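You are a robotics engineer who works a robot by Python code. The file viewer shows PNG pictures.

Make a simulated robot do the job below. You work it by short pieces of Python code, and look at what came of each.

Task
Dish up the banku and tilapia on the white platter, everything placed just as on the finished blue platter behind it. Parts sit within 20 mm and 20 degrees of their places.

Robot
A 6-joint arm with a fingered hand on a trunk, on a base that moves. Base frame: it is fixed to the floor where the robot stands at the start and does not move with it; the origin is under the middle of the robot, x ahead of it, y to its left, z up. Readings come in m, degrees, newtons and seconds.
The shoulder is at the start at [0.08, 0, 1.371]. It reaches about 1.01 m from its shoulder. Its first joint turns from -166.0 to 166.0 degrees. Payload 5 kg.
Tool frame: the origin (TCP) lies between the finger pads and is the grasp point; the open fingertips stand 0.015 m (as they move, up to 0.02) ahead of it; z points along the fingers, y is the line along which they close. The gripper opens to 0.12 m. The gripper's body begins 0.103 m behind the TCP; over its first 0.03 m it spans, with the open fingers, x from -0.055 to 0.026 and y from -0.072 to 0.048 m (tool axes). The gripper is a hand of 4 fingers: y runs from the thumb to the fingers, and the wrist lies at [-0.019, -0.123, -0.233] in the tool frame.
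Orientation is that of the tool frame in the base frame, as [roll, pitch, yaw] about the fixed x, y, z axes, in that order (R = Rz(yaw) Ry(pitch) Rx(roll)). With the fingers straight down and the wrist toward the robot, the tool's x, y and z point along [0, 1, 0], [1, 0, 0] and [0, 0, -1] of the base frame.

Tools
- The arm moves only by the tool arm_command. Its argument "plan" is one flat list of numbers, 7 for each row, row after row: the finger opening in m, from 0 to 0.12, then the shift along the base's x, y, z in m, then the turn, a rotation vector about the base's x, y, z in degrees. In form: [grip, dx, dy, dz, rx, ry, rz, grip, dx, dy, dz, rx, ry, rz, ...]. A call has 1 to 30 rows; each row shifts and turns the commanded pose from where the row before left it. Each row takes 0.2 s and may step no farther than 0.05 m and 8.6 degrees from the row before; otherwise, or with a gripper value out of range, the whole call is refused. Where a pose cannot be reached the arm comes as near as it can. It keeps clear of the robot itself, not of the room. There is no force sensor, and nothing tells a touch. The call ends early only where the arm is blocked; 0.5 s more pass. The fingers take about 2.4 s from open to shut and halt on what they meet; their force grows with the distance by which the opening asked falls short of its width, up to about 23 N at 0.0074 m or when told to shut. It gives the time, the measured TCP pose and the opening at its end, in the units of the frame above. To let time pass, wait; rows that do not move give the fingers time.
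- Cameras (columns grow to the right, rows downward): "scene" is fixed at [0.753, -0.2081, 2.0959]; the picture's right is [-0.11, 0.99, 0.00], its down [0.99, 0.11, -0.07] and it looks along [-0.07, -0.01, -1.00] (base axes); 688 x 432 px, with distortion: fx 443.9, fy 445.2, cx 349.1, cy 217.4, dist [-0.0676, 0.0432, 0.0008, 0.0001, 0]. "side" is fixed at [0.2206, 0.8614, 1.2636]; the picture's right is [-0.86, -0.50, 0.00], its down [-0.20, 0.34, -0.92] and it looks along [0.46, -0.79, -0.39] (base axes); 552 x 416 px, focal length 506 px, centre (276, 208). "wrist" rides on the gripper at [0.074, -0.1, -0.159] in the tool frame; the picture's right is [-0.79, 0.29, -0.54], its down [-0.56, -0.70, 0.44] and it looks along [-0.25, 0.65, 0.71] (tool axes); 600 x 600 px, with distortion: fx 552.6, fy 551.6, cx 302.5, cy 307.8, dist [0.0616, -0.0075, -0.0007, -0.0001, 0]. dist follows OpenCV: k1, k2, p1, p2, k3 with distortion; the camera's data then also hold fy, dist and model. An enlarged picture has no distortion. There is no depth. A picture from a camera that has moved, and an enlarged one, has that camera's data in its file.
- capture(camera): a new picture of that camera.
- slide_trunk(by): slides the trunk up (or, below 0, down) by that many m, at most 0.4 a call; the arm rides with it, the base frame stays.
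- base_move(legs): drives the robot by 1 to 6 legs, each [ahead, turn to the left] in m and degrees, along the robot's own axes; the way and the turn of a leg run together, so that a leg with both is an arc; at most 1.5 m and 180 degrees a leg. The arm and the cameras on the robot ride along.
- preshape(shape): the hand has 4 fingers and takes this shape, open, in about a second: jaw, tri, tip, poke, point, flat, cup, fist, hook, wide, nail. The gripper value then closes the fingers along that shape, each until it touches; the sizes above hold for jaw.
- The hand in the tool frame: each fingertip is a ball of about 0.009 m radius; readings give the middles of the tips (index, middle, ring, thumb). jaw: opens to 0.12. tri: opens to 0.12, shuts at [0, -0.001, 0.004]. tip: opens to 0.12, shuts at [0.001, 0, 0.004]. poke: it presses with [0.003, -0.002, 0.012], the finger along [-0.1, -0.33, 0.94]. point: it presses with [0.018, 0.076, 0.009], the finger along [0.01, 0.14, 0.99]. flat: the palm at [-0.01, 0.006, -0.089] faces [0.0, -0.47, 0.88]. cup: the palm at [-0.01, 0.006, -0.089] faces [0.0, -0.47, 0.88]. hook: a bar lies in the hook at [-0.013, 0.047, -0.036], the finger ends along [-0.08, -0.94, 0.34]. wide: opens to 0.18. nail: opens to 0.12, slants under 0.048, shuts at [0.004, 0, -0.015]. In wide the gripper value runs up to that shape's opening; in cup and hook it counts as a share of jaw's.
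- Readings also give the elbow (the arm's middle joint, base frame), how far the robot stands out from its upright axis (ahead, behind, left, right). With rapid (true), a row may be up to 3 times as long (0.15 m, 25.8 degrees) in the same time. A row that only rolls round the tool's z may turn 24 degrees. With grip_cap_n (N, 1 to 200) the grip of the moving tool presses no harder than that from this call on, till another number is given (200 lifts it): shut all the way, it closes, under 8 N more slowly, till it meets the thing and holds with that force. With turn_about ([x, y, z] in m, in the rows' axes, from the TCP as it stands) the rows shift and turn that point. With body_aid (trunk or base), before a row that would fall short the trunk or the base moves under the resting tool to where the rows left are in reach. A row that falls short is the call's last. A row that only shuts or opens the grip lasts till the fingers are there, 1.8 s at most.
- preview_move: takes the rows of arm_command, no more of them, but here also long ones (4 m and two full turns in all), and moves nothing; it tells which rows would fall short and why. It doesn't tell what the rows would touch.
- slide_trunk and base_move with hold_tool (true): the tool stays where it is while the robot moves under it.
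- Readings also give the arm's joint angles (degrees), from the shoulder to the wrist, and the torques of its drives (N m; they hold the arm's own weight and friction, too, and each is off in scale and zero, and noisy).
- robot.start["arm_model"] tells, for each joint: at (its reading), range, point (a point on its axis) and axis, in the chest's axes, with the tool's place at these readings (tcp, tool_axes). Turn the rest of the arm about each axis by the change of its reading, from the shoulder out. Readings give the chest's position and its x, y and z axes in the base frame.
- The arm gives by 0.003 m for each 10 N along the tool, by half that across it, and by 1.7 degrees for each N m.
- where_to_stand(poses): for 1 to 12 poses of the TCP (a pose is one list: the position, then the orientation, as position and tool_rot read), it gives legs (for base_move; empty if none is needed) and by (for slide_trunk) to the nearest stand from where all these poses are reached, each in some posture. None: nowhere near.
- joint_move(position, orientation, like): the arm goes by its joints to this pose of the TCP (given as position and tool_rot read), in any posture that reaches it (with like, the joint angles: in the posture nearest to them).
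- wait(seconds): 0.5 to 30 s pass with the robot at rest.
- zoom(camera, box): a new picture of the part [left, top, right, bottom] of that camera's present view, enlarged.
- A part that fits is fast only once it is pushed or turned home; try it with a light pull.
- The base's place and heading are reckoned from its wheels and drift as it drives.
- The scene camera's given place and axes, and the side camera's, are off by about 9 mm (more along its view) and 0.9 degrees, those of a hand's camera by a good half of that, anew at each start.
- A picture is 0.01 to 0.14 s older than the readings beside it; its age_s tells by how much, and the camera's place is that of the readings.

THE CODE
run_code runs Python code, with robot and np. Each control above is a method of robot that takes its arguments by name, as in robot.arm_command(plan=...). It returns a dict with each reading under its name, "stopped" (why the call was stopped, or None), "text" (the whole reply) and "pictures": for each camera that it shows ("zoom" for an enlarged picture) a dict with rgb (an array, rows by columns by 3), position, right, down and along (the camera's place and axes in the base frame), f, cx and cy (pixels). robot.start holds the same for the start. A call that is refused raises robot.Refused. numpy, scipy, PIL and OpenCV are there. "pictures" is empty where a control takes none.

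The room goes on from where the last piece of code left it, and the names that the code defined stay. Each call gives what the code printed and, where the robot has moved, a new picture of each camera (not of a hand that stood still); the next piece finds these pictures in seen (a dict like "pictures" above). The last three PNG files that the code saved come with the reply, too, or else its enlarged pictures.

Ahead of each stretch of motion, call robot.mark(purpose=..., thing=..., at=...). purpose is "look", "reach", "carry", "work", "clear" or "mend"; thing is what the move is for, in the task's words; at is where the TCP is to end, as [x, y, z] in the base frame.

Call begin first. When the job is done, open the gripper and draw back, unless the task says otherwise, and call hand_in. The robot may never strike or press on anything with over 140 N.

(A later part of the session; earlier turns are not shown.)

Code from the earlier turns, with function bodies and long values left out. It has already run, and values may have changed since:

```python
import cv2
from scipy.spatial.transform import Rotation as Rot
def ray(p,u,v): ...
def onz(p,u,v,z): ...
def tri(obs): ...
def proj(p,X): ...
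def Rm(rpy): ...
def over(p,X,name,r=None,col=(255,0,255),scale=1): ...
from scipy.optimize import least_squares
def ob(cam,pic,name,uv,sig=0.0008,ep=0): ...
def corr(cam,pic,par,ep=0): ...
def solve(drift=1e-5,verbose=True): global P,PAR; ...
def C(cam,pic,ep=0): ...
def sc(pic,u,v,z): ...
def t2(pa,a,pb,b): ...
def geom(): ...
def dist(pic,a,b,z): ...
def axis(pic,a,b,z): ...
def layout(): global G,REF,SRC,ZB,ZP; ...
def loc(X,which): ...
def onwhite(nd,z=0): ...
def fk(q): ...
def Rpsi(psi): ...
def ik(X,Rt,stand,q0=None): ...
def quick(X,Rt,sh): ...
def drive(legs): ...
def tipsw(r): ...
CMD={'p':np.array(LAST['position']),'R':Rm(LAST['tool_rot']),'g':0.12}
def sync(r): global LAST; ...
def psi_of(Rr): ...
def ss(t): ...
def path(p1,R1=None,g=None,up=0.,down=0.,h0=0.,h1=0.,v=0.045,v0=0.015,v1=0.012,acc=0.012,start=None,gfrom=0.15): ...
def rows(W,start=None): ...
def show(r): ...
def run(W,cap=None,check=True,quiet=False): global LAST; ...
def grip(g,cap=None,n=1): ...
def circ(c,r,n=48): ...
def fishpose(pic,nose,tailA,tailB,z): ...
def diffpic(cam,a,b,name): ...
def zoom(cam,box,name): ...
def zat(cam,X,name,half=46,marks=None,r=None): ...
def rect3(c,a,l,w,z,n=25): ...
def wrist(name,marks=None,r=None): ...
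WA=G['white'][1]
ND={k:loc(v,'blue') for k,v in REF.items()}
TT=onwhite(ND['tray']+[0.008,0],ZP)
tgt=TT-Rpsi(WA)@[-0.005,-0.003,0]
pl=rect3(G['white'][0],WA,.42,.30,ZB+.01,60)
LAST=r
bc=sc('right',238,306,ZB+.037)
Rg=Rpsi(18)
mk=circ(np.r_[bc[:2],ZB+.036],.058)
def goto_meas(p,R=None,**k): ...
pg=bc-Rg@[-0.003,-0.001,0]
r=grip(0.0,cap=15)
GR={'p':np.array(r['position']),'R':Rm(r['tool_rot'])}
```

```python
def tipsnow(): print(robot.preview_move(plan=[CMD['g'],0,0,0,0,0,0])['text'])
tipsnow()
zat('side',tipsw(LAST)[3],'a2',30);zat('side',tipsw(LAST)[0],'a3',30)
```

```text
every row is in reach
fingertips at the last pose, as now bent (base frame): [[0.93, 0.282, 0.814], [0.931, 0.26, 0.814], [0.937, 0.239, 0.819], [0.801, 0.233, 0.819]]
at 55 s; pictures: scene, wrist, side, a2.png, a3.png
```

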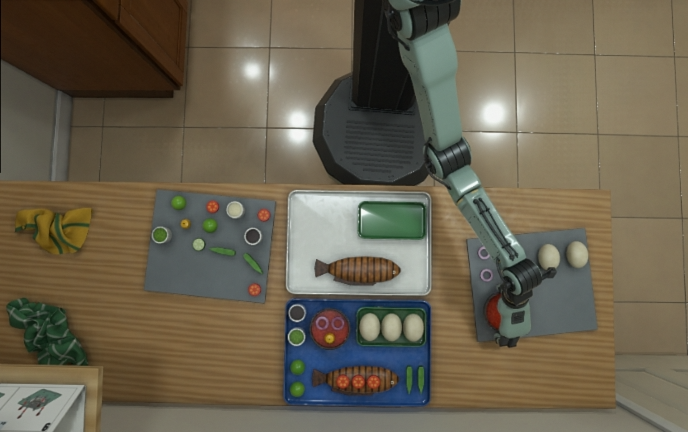

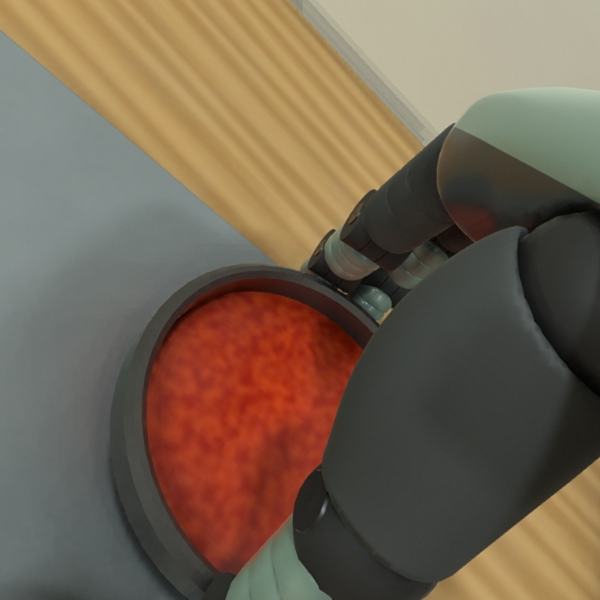

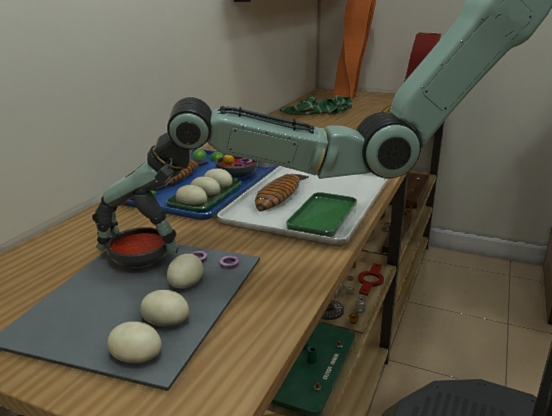

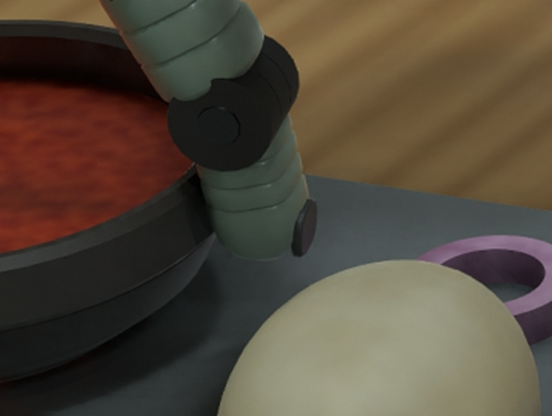

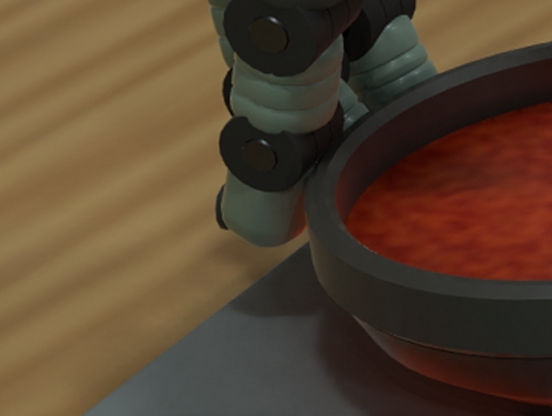

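```python
BT=onwhite(ND['bowl']+[0.002,0],ZP)
inh=GR['R'].T@(np.array([0.8665,0.253,GR['p'][2]])-GR['p']);print(inh)
Rt=Rpsi(0);tgt=BT-Rt@inh;tgt[2]=GR['p'][2]-0.002
robot.mark(purpose='carry',thing='bowl of pepper sauce',at=[float(x) for x in tgt])
A=wrist('w4')
r=run(path(CMD['p']+[0,0,0.025],v0=0.006,acc=0.004),cap=18)
B=wrist('w5');zat('side',bc+[0,0,.02],'a2',70)
```

```text
[-0.0006 -0.0061  0.    ]
t 56.1 pos [0.8719, 0.2564, 0.8446] rot [-180.0, 0.3, 107.8] w 0.1057 stopped None 
  tips [[0.0078, 0.0613, 0.0059], [-0.0143, 0.0586, 0.0049], [-0.0356, 0.0566, 0.0001], [0.0008, -0.0686, 0.0017]] q [-32.7, 31.7, 0.0, 77.0, -11.1, -73.4, 17.2] chest z 1.3312 err [ 0.0013  0.0003 -0.0004]
at 56 s; pictures: scene, wrist, side, w4.png, w5.png, a2.png
```

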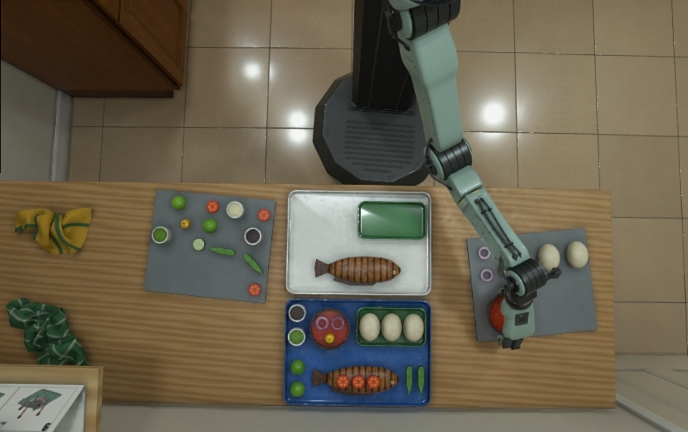

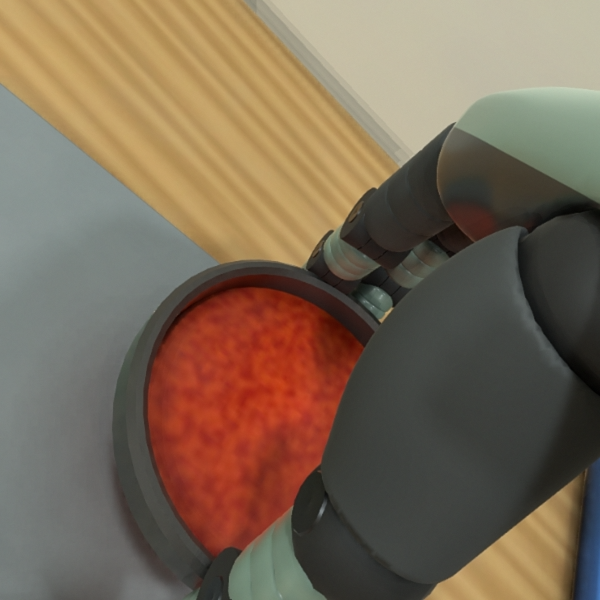

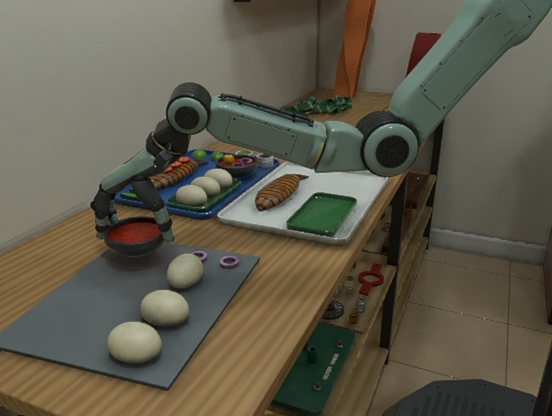

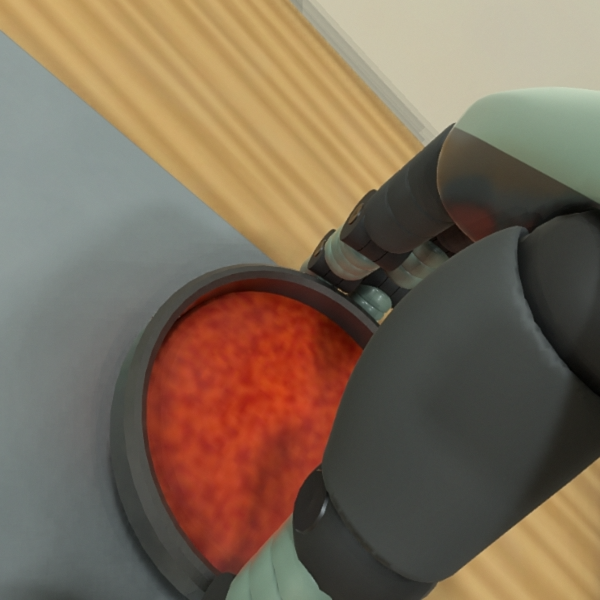

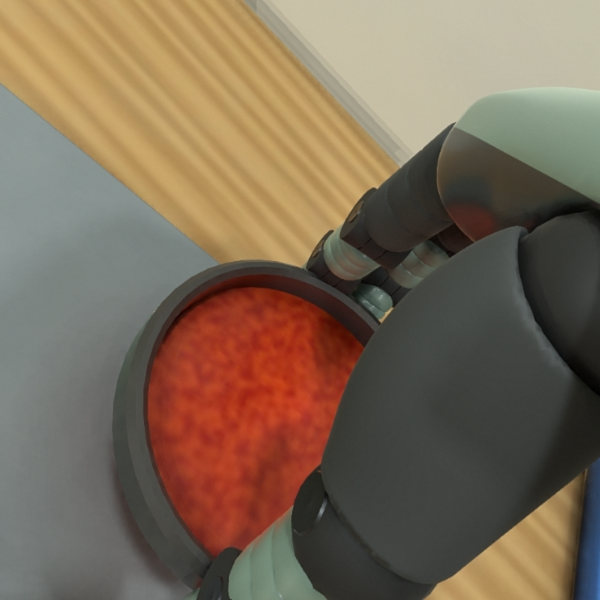

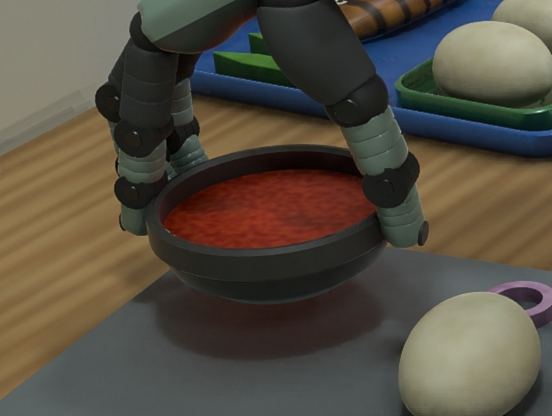

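```python
B2=robot.capture(camera='wrist');print(B2.get('t'));B2=B2['pictures']['wrist']
fl=cv2.calcOpticalFlowFarneback(cv2.cvtColor(B['rgb'],cv2.COLOR_RGB2GRAY),cv2.cvtColor(B2['rgb'],cv2.COLOR_RGB2GRAY),None,.5,3,25,3,5,1.2,0)
cre=np.median(fl[350:480,180:280].reshape(-1,2),0);print('creep px',cre)
assert np.abs(cre).max()<2
inh=np.array([-0.001,-0.004,0]);tgt=BT-Rt@inh;tgt[2]=GR['p'][2]-0.002
r=run(path(tgt+[0,0,0.022],Rt,up=0.01,h0=0.045,h1=0.07,v=0.035,v0=0.008,v1=0.008,acc=0.006))
mk=circ(BT+[0,0,.036+.022],.058)
wrist('w4',np.vstack([mk,pl]));zat('scene',BT,'a1',70,np.vstack([mk,pl]));zat('side',BT+[0,0,.04],'a2',60,mk)
```

```text
None
creep px [0.0034 0.0022]
t 61.1 pos [0.6691, -0.2656, 0.8374] rot [-179.8, 0.1, 90.0] w 0.1055 stopped None 
  tips [[0.0079, 0.0601, 0.0062], [-0.0143, 0.0586, 0.0049], [-0.0356, 0.0566, 0.0001], [0.0008, -0.0686, 0.0017]] q [32.5, -6.4, 0.0, 128.7, 17.3, -89.2, -25.0] chest z 1.3312 err [ 0.0003  0.0001 -0.0012]
at 61 s; pictures: scene, wrist, side, w4.png, a1.png, a2.png
```

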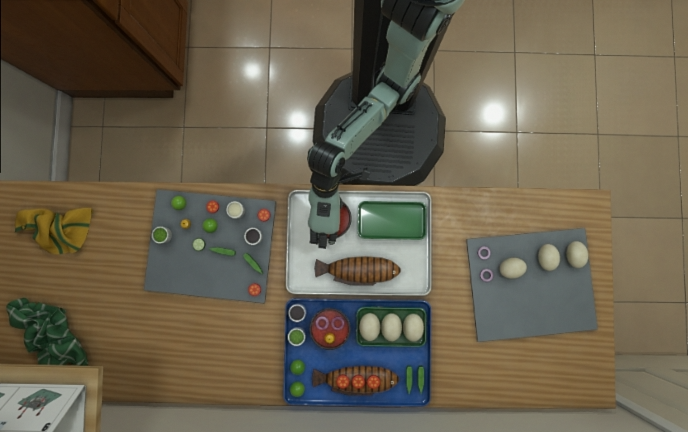

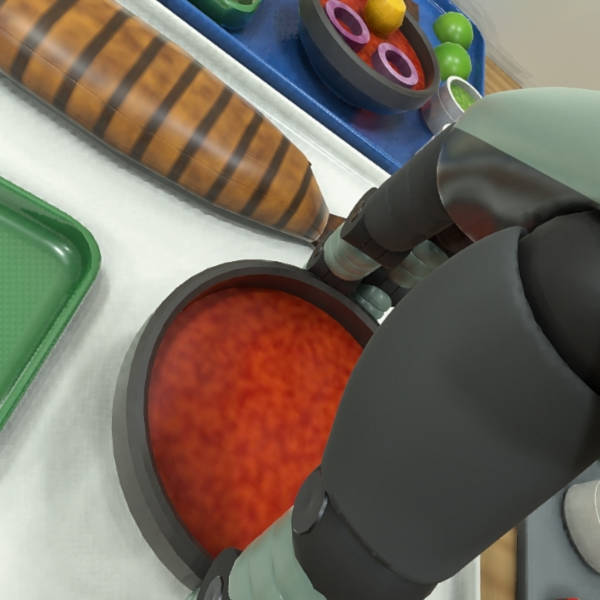

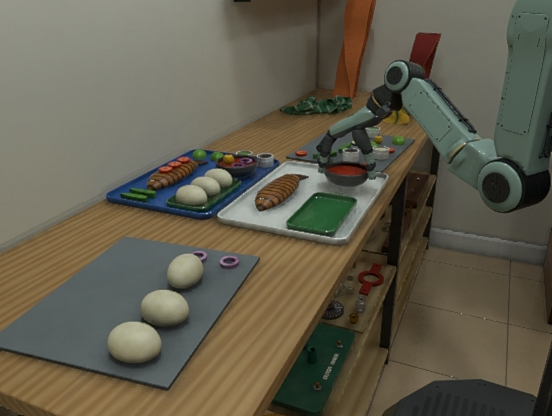

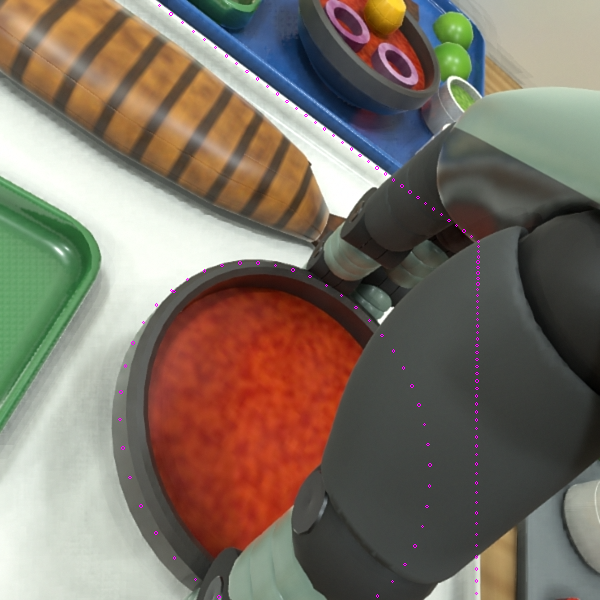

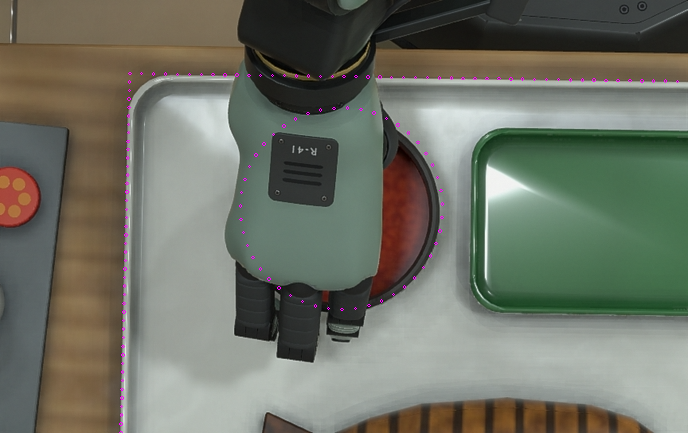

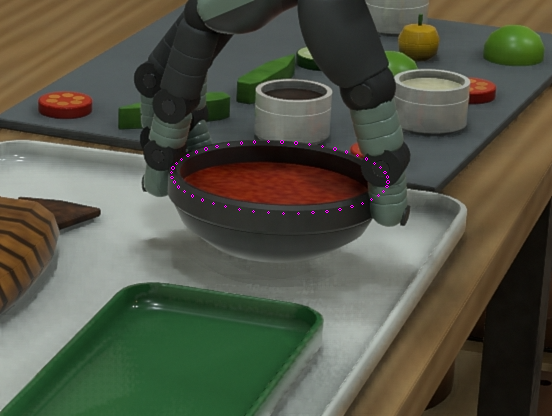

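```python
tgt[2]=0.8172
r=run(goto_meas(tgt,Rt,v=0.012,v1=0.005))
robot.mark(purpose='clear',thing='bowl of pepper sauce',at=[float(tgt[0]),float(tgt[1]),0.875])
r=grip(0.134)
r=run(path(CMD['p']+[0,0,0.055]))
r=robot.preshape(shape='tri');LAST=r;CMD['g']=0.12;show(r)
mk=circ(BT+[0,0,.037],.058)
zat('scene',BT,'a1',70,np.vstack([mk,pl]));zat('side',BT+[0,0,.08],'a2',60,mk)
```

```text
t 62.0 pos [0.6688, -0.2662, 0.8188] rot [-179.8, 0.1, 90.0] w 0.1054 stopped None 
  tips [[0.0079, 0.0601, 0.0062], [-0.0137, 0.0581, 0.0054], [-0.0356, 0.0566, 0.0001], [-0.001, -0.0699, 0.0025]] q [32.5, -7.6, 0.0, 126.3, 17.3, -85.8, -26.1] chest z 1.3312 err [ 0.0001 -0.0005  0.0008]
t 63.9 pos [0.6687, -0.2663, 0.8188] rot [-179.8, 0.1, 90.0] w 0.1339 stopped None 
  tips [[0.0083, 0.0765, -0.0003], [-0.014, 0.0762, 0.0008], [-0.0362, 0.0763, -0.0034], [-0.0003, -0.0765, -0.0016]] q [32.5, -7.6, 0.0, 126.3, 17.3, -85.8, -26.2] chest z 1.3312 err [ 0.     -0.0006  0.0008]
t 65.1 pos [0.6705, -0.2661, 0.873] rot [-179.9, 0.2, 90.0] w 0.1348 stopped None 
  tips [[0.0078, 0.0749, 0.0], [-0.014, 0.0762, 0.0008], [-0.0362, 0.0763, -0.0034], [-0.0003, -0.0765, -0.0016]] q [32.4, -3.7, 0.0, 132.7, 17.3, -95.6, -23.0] chest z 1.3312 err [ 0.0018 -0.0004 -0.    ]
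t 66.0 pos [0.6704, -0.2662, 0.8727] rot [-179.9, 0.1, 90.0] w 0.1154 stopped None 
  tips [[0.0112, 0.0688, 0.004], [-0.011, 0.0695, 0.0049], [-0.0324, -0.0077, -0.0597], [-0.0002, -0.0695, 0.0035]] q [32.4, -3.6, 0.0, 132.6, 17.3, -95.6, -23.0] chest z 1.3312 err [ 0.0017 -0.0005 -0.0003]
at 66 s; pictures: scene, wrist, side, a1.png, a2.png
```

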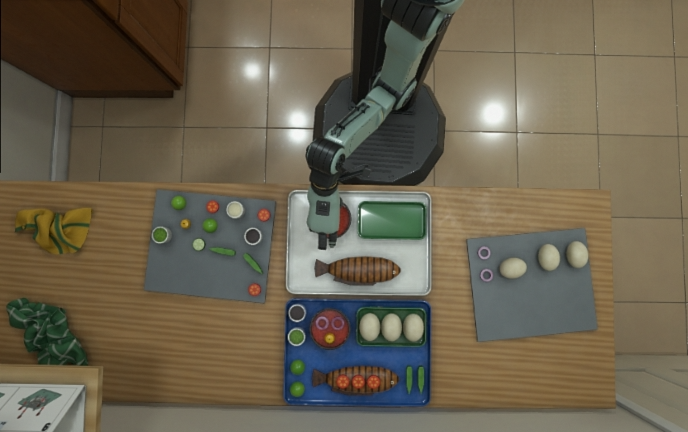

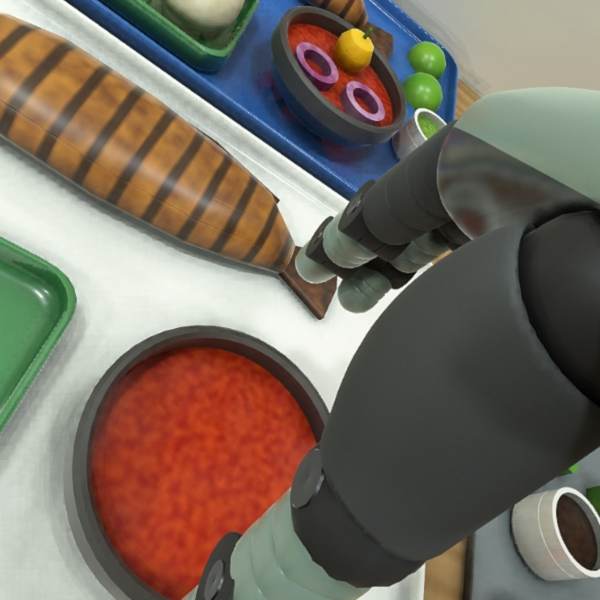

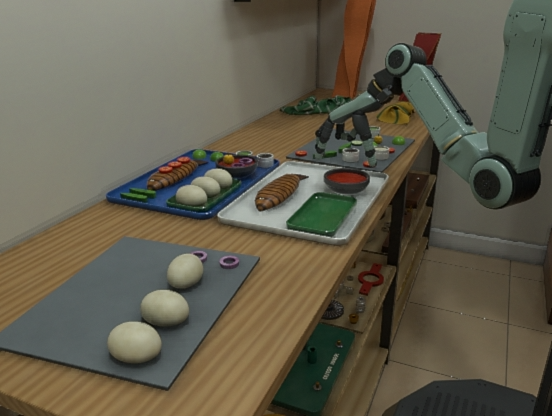

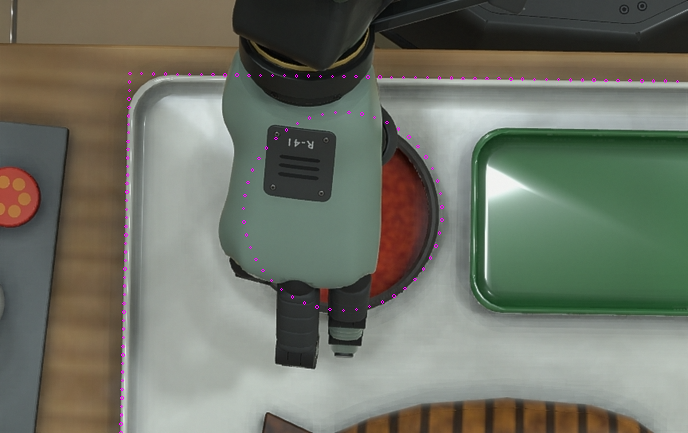

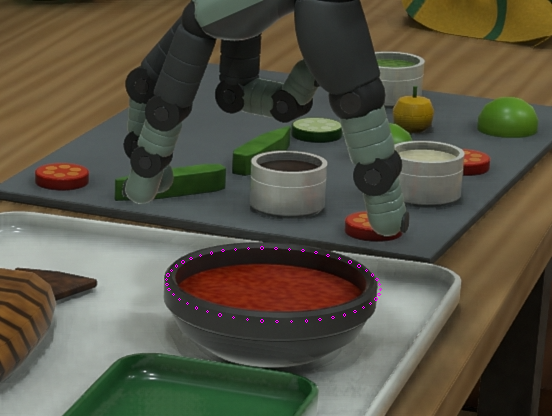

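```python
def look(c,mk,half=46):
    wrist('w4',mk);zat('scene',c,'a1',55,mk);zat('side',np.array(c)+[0,0,.015],'a2',half,mk)
c=SRC['green'].copy();Rg=Rpsi(-42);pg=c-Rg@[0,0.001,0];pg[2]=c[2]-0.010+0.004;print(c)
robot.mark(purpose='reach',thing='cup of green sauce',at=[float(x) for x in pg])
r=run(path(pg+[0,0,0.035],Rg,g=0.066,h0=0.02,h1=0.06,gfrom=0))
look(c,np.vstack([circ(c,.024,32),tipsw(r)]))
```

```text
[ 0.7749 -0.754   0.819 ]
t 69.6 pos [0.7757, -0.7549, 0.847] rot [-179.8, 0.2, 47.8] w 0.0649 stopped None 
  tips [[0.0116, 0.0409, 0.0052], [-0.0109, 0.0422, 0.0063], [-0.0326, -0.008, -0.0655], [-0.0003, -0.0426, 0.0025]] q [57.5, 48.5, 0.0, 46.6, 8.6, -59.1, -14.8] chest z 1.3312 err [ 0.0015 -0.0016 -0.001 ]
at 70 s; pictures: scene, wrist, side, w4.png, a1.png, a2.png
```

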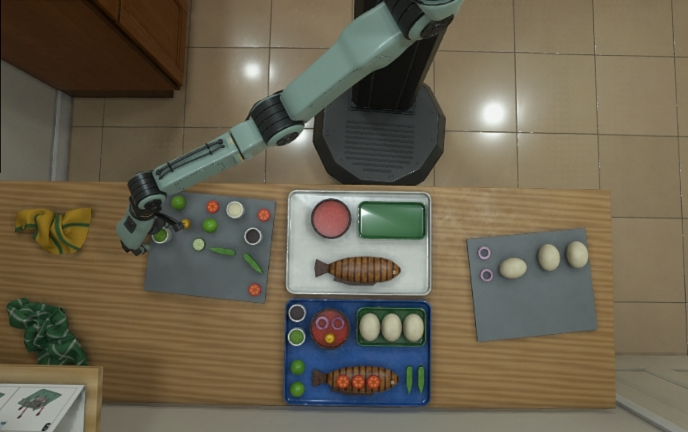

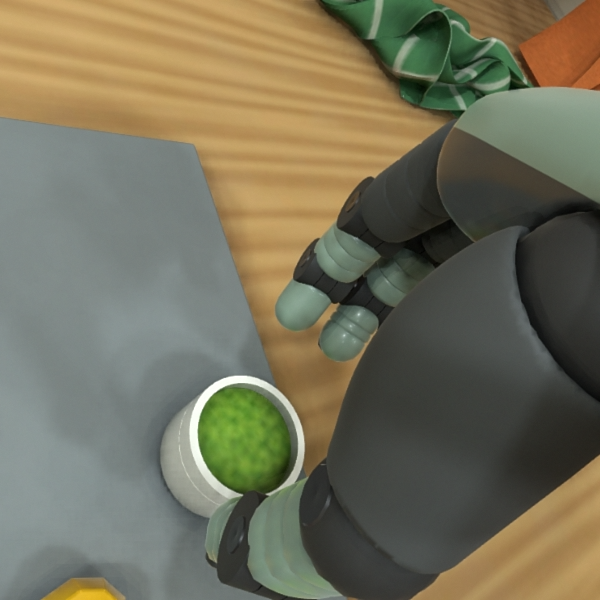

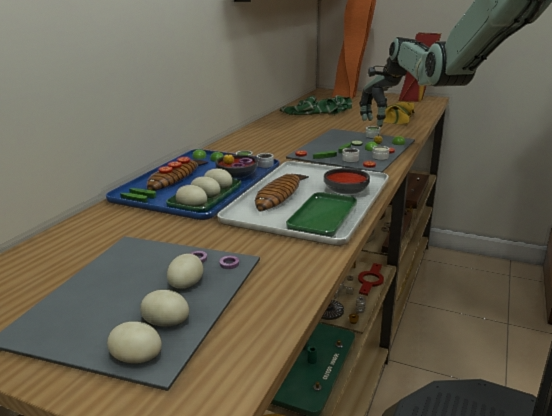

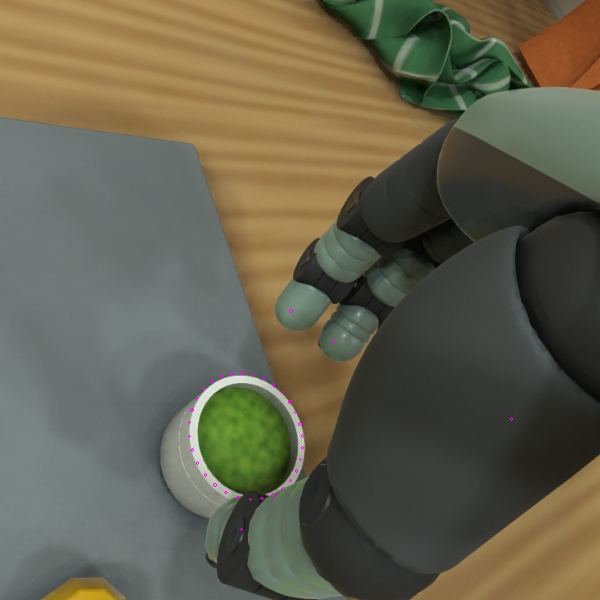

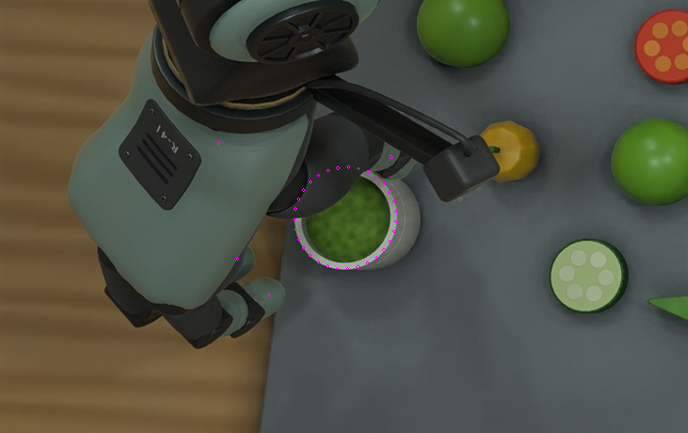

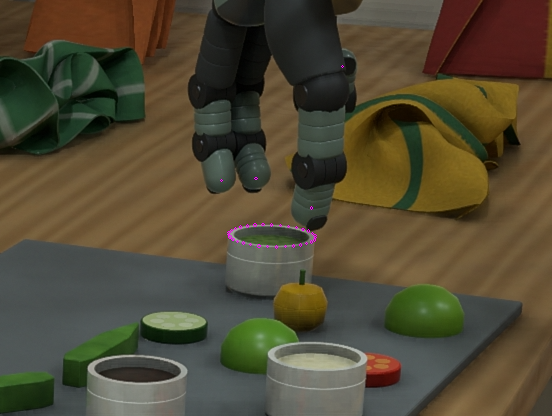

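```python
def pick(pg,Rg,cap,wmin,wmax,n=2,v=0.015):
    global GR
    run(goto_meas(pg,Rg,v=v),quiet=True)
    r=grip(0.0,cap=cap,n=n);GR={'p':np.array(r['position']),'R':Rm(r['tool_rot']),'tips':np.array(r['fingertips'])}
    assert wmin<r['width']<wmax,'width'
    return r
def tricentre(T,rad):
    T=np.array(T)[[0,1,3],:2];s=least_squares(lambda c:np.linalg.norm(T-c,axis=1)-rad-0.009,[0,0]);return np.r_[s.x,0]
r=pick(pg,Rg,8,0.038,0.055)
inh=tricentre(GR['tips'],.024);print(inh)
T=onwhite(ND['green']+[0.001,0],ZP);Rt=Rpsi(0);tgt=T-Rt@inh;tgt[2]=GR['p'][2]-0.002
robot.mark(purpose='carry',thing='cup of green sauce',at=[float(x) for x in tgt])
r=run(path(tgt+[0,0,0.025],Rt,up=0.035,h0=0.06,h1=0.08,v=0.038,v0=0.01,v1=0.008,acc=0.007))
look(T+[0,0,.04],circ(T+[0,0,.032+.025],.024,32))
```

```text
t 72.3 pos [0.7747, -0.7532, 0.8134] rot [-179.8, 0.3, 47.7] w 0.0423 stopped None 
  tips [[0.0114, 0.0273, 0.0051], [-0.0105, 0.0289, 0.0038], [-0.0332, -0.008, -0.0691], [0.0004, -0.0323, 0.0025]] q [57.5, 48.7, 0.0, 40.1, 9.2, -53.0, -15.9] chest z 1.3312 err [ 0.0016 -0.001  -0.0003]
[-0.0041 -0.0016  0.    ]
t 76.4 pos [0.7009, -0.3531, 0.8348] rot [-179.7, -0.1, 90.0] w 0.0416 stopped None 
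  tips [[0.0114, 0.0273, 0.0051], [-0.0109, 0.0275, 0.0043], [-0.0331, -0.0061, -0.0775], [0.0009, -0.0322, 0.0025]] q [41.6, 3.8, 0.0, 117.2, 22.1, -90.8, -32.5] chest z 1.3312 err [ 0.0006 -0.0001 -0.0016]
at 76 s; pictures: scene, wrist, side, w4.png, a1.png, a2.png
```

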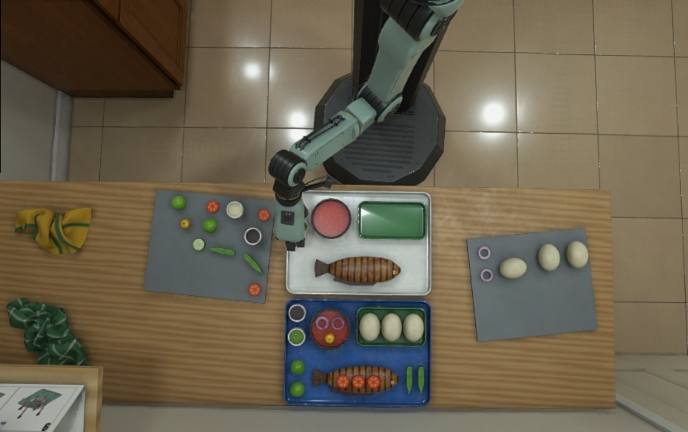

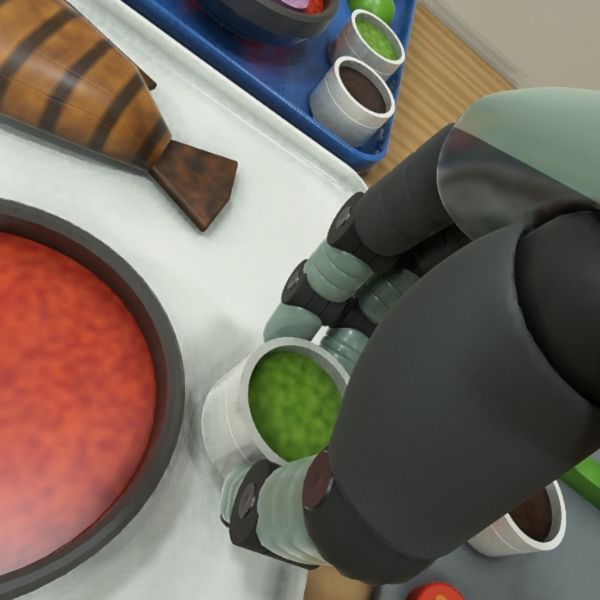

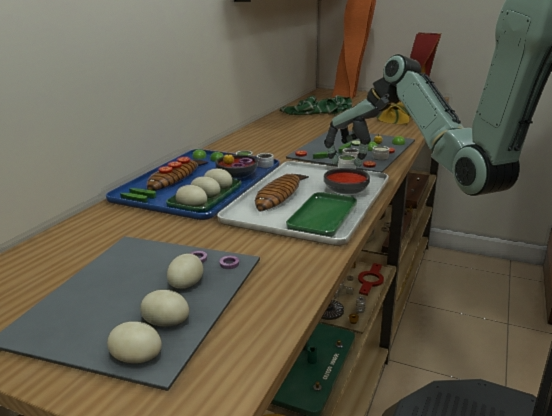

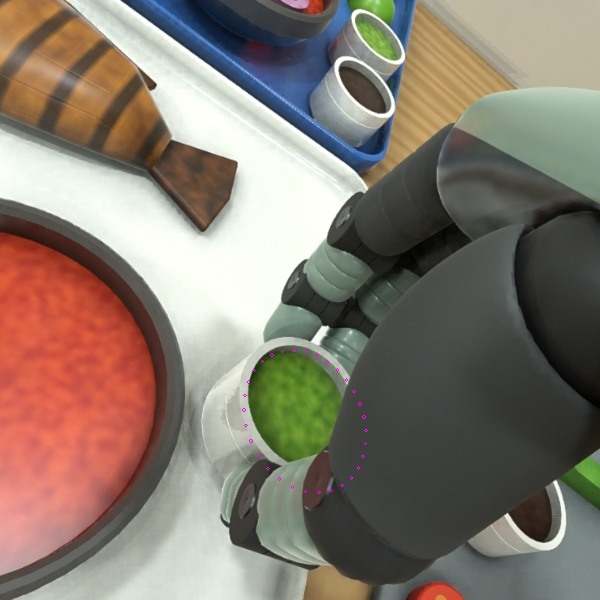

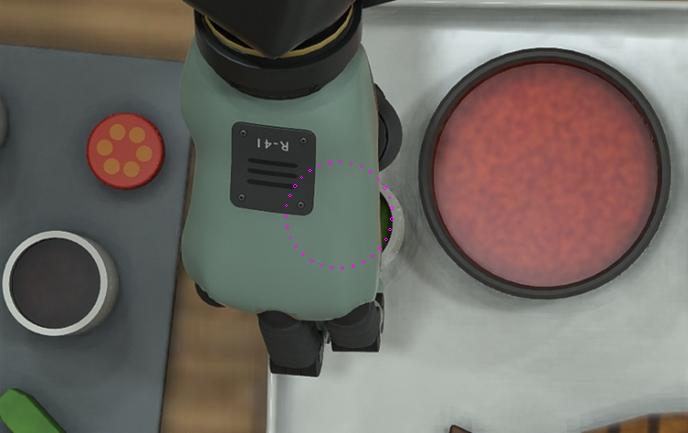

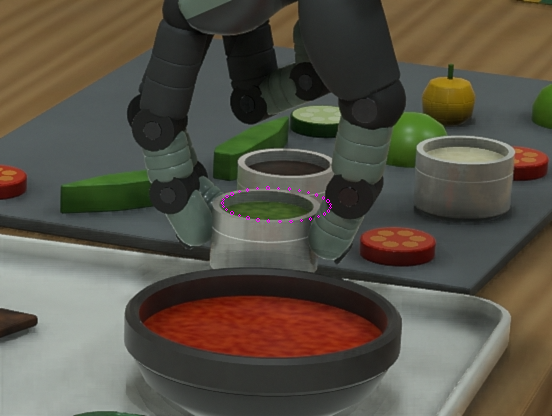

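```python
inh=np.array([0,0.002,0]);tgt=T-Rt@inh;tgt[2]=GR['p'][2]-0.002
r=run(goto_meas(tgt,Rt,v=0.012,v1=0.005))
robot.mark(purpose='clear',thing='cup of green sauce',at=[float(tgt[0]),float(tgt[1]),0.85])
r=grip(0.062)
c=SRC['dark'].copy();Rg=Rpsi(-25);pg=c-Rg@[0,0.001,0];pg[2]=c[2]-0.008+0.004;print(c)
robot.mark(purpose='reach',thing='cup of dark sauce',at=[float(x) for x in pg])
r=run(path(pg+[0,0,0.033],Rg,g=0.066,up=0.03,h0=0.03,h1=0.03,v=0.035))
mk=np.vstack([circ(c,.024,32),circ(T+[0,0,.032],.024,32),tipsw(r)])
look(c+[0,.04,0],mk)
```

```text
t 77.3 pos [0.6975, -0.356, 0.8116] rot [-179.7, -0.1, 90.0] w 0.0416 stopped None 
  tips [[0.0114, 0.0273, 0.0051], [-0.0109, 0.0275, 0.0043], [-0.0331, -0.0061, -0.0775], [0.0009, -0.0322, 0.0025]] q [42.4, 2.5, 0.0, 114.4, 22.5, -87.3, -34.7] chest z 1.3312 err [ 0.0012  0.001  -0.0009]
t 79.0 pos [0.6975, -0.3562, 0.8118] rot [-179.8, 0.0, 89.9] w 0.0615 stopped None 
  tips [[0.0108, 0.0402, 0.0051], [-0.0117, 0.0398, 0.0051], [-0.0333, -0.0078, -0.0661], [-0.0002, -0.041, 0.0044]] q [42.4, 2.5, 0.0, 114.5, 22.5, -87.3, -34.7] chest z 1.3312 err [ 0.0012  0.0008 -0.0007]
[ 0.7448 -0.4844  0.8195]
t 81.0 pos [0.7449, -0.4845, 0.8467] rot [180.0, 0.0, 64.9] w 0.065 stopped None 
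  tips [[0.011, 0.0421, 0.0058], [-0.0108, 0.0418, 0.005], [-0.0332, -0.0079, -0.0651], [0.0004, -0.043, 0.0043]] q [45.5, 15.5, 0.0, 103.6, 10.7, -83.6, -15.6] chest z 1.3312 err [ 0.001  -0.0005 -0.0018]
at 81 s; pictures: scene, wrist, side, w4.png, a1.png, a2.png
```

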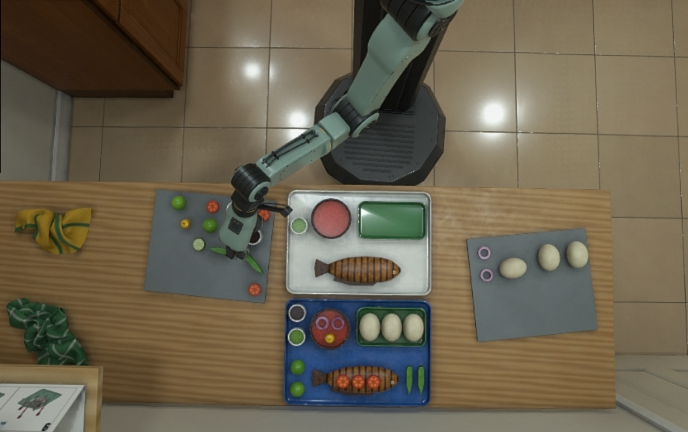

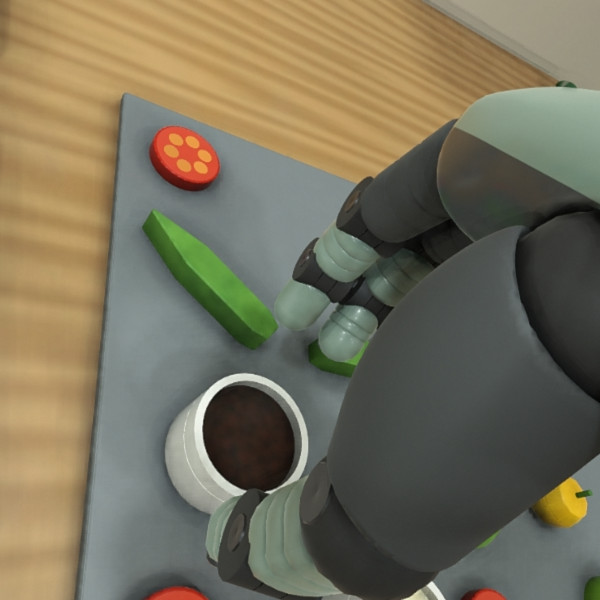

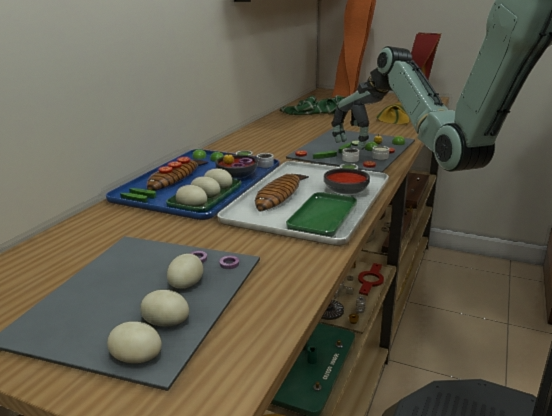

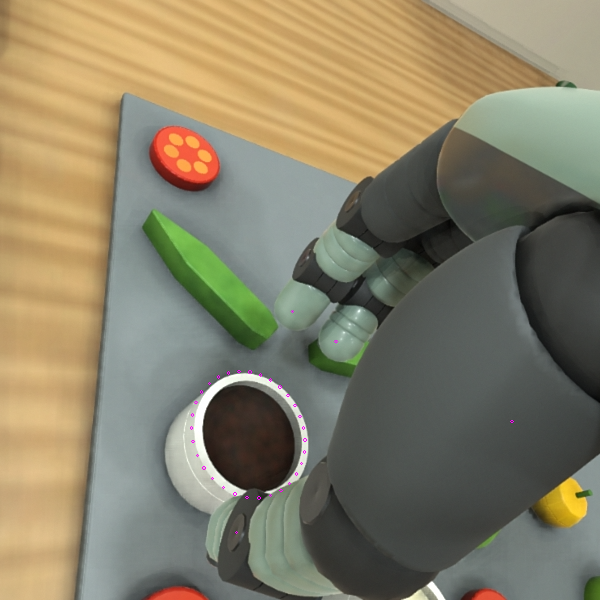

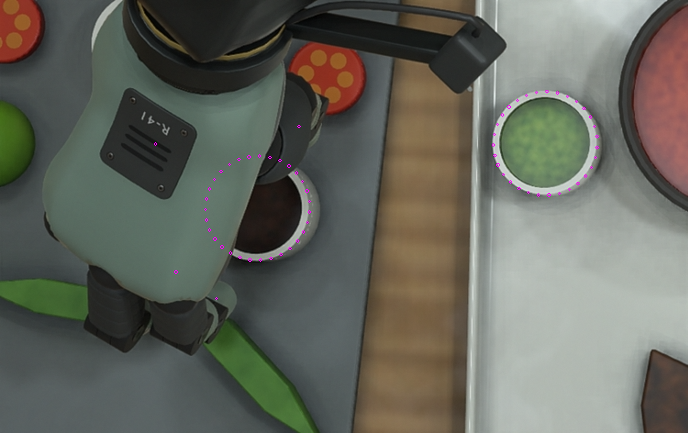

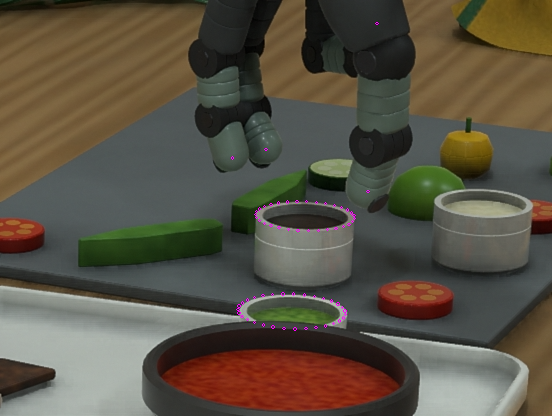

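```python
r=pick(pg,Rg,8,0.038,0.055)
T=onwhite(ND['dark']+[0.001,0.001],ZP);Rt=Rpsi(-48);tgt=T-Rt@inh;tgt[2]=GR['p'][2]-0.002
robot.mark(purpose='carry',thing='cup of dark sauce',at=[float(x) for x in tgt])
r=run(path(tgt+[0,0,0.025],Rt,up=0.03,h0=0.03,h1=0.045,v=0.03,v0=0.01,v1=0.008,acc=0.007))
look(T+[0,0,.04],np.vstack([circ(T+[0,0,.032+.025],.024,32),pl]))
```

```text
t 83.7 pos [0.7442, -0.4842, 0.8162] rot [179.9, 0.1, 64.9] w 0.0413 stopped None 
  tips [[0.0108, 0.0275, 0.0053], [-0.0108, 0.0292, 0.0046], [-0.0334, -0.0081, -0.0697], [-0.0002, -0.0319, 0.0031]] q [45.5, 13.8, 0.0, 100.4, 10.8, -78.6, -16.6] chest z 1.3312 err [ 0.001  -0.0006 -0.0006]
t 86.5 pos [0.6306, -0.363, 0.8385] rot [-179.9, 0.2, 41.9] w 0.0403 stopped None 
  tips [[0.0121, 0.0279, 0.0057], [-0.0106, 0.0276, 0.0054], [-0.0328, -0.0065, -0.0778], [-0.0002, -0.0319, 0.0031]] q [33.5, -7.9, 0.0, 130.4, -10.4, -86.9, 14.3] chest z 1.3312 err [ 0.0002 -0.0006 -0.0007]
at 87 s; pictures: scene, wrist, side, w4.png, a1.png, a2.png
```

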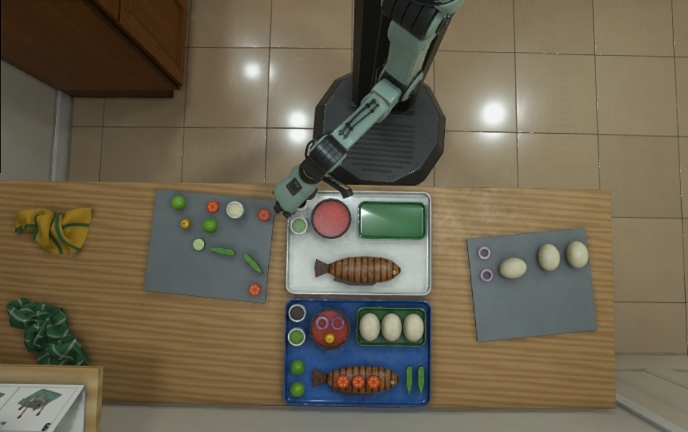

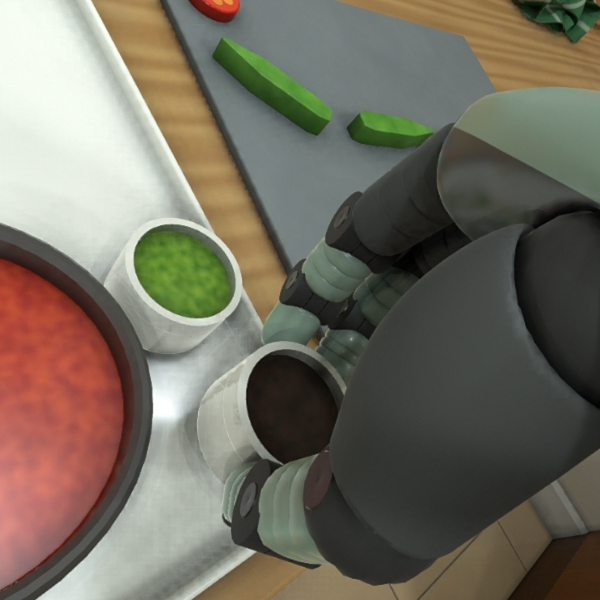

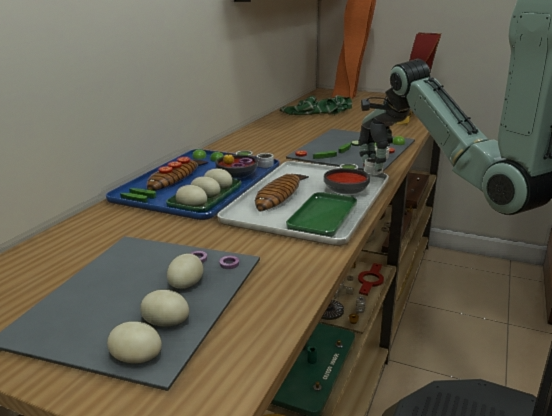

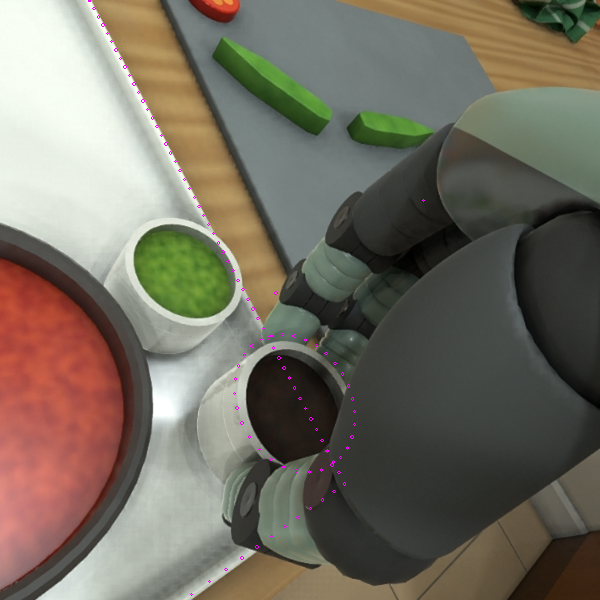

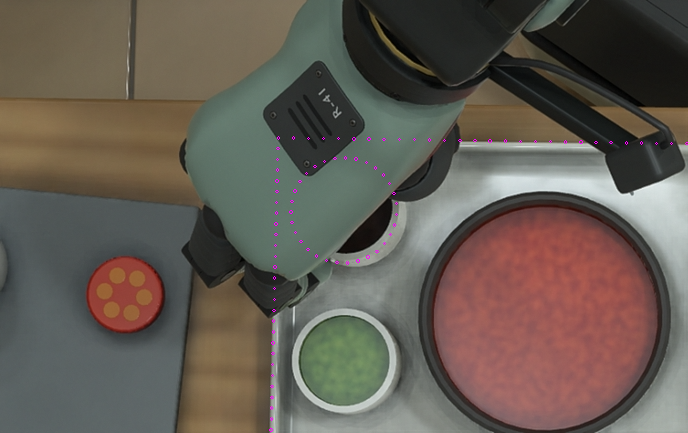

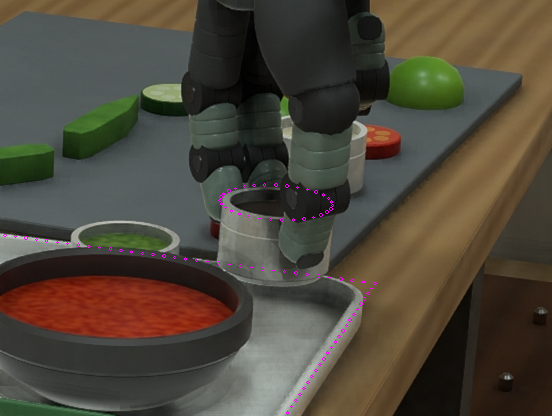

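```python
r=run(goto_meas(tgt+[0,0,0.0007],Rt,v=0.012,v1=0.005))
robot.mark(purpose='clear',thing='cup of dark sauce',at=[float(tgt[0]),float(tgt[1]),0.85])
r=grip(0.060)
Td=T.copy()
def tilt(Rr,a): return Rr@Rot.from_euler('x',a,degrees=True).as_matrix()
c=SRC['lime1'].copy();Rg=tilt(Rpsi(35),-2);pg=c-Rg@[0,0.001,0];pg[2]=ZB+0.0143;print(c,pg+np.array([[0,.035,.0055],[0,-.035,.003]])@Rg.T)
robot.mark(purpose='reach',thing='lime half',at=[float(x) for x in pg])
r=run(path(pg+[0,0,0.04],Rg,g=0.058,up=0.03,h0=0.05,h1=0.05,v=0.04))
mk=np.vstack([circ(np.r_[c[:2],ZB],.0215,32),circ(Td+[0,0,.032],.024,32),tipsw(r)])
look(c+[0,.0,0],mk)
```

```text
t 87.5 pos [0.6306, -0.3626, 0.815] rot [-179.9, 0.2, 41.9] w 0.0403 stopped None 
  tips [[0.0121, 0.0279, 0.0057], [-0.0106, 0.0276, 0.0054], [-0.033, -0.005, -0.0772], [-0.0002, -0.0319, 0.0031]] q [33.4, -9.4, 0.0, 127.4, -10.5, -82.5, 15.2] chest z 1.3312 err [ 0.0004 -0.0007 -0.0004]
t 89.0 pos [0.6306, -0.3626, 0.8154] rot [-179.9, 0.2, 41.9] w 0.0593 stopped None 
  tips [[0.0121, 0.0376, 0.0047], [-0.0113, 0.0387, 0.0053], [-0.0331, -0.0087, -0.0661], [0.0004, -0.0402, 0.0032]] q [33.4, -9.4, 0.0, 127.4, -10.5, -82.5, 15.2] chest z 1.3312 err [ 0.0004 -0.0007  0.    ]
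[ 0.7293 -0.6205  0.7941] [[ 0.7573 -0.6009  0.7971]
 [ 0.6999 -0.6411  0.7972]]
t 92.5 pos [0.7279, -0.6212, 0.8426] rot [178.0, -0.3, 125.0] w 0.0579 stopped None 
  tips [[0.0121, 0.0376, 0.0047], [-0.0107, 0.0377, 0.0041], [-0.033, -0.0083, -0.0655], [-0.0003, -0.039, 0.0041]] q [61.5, 49.0, 0.0, 43.7, 39.0, -94.7, -91.2] chest z 1.3312 err [-0.0006 -0.0001  0.0012]
at 92 s; pictures: scene, wrist, side, w4.png, a1.png, a2.png
```

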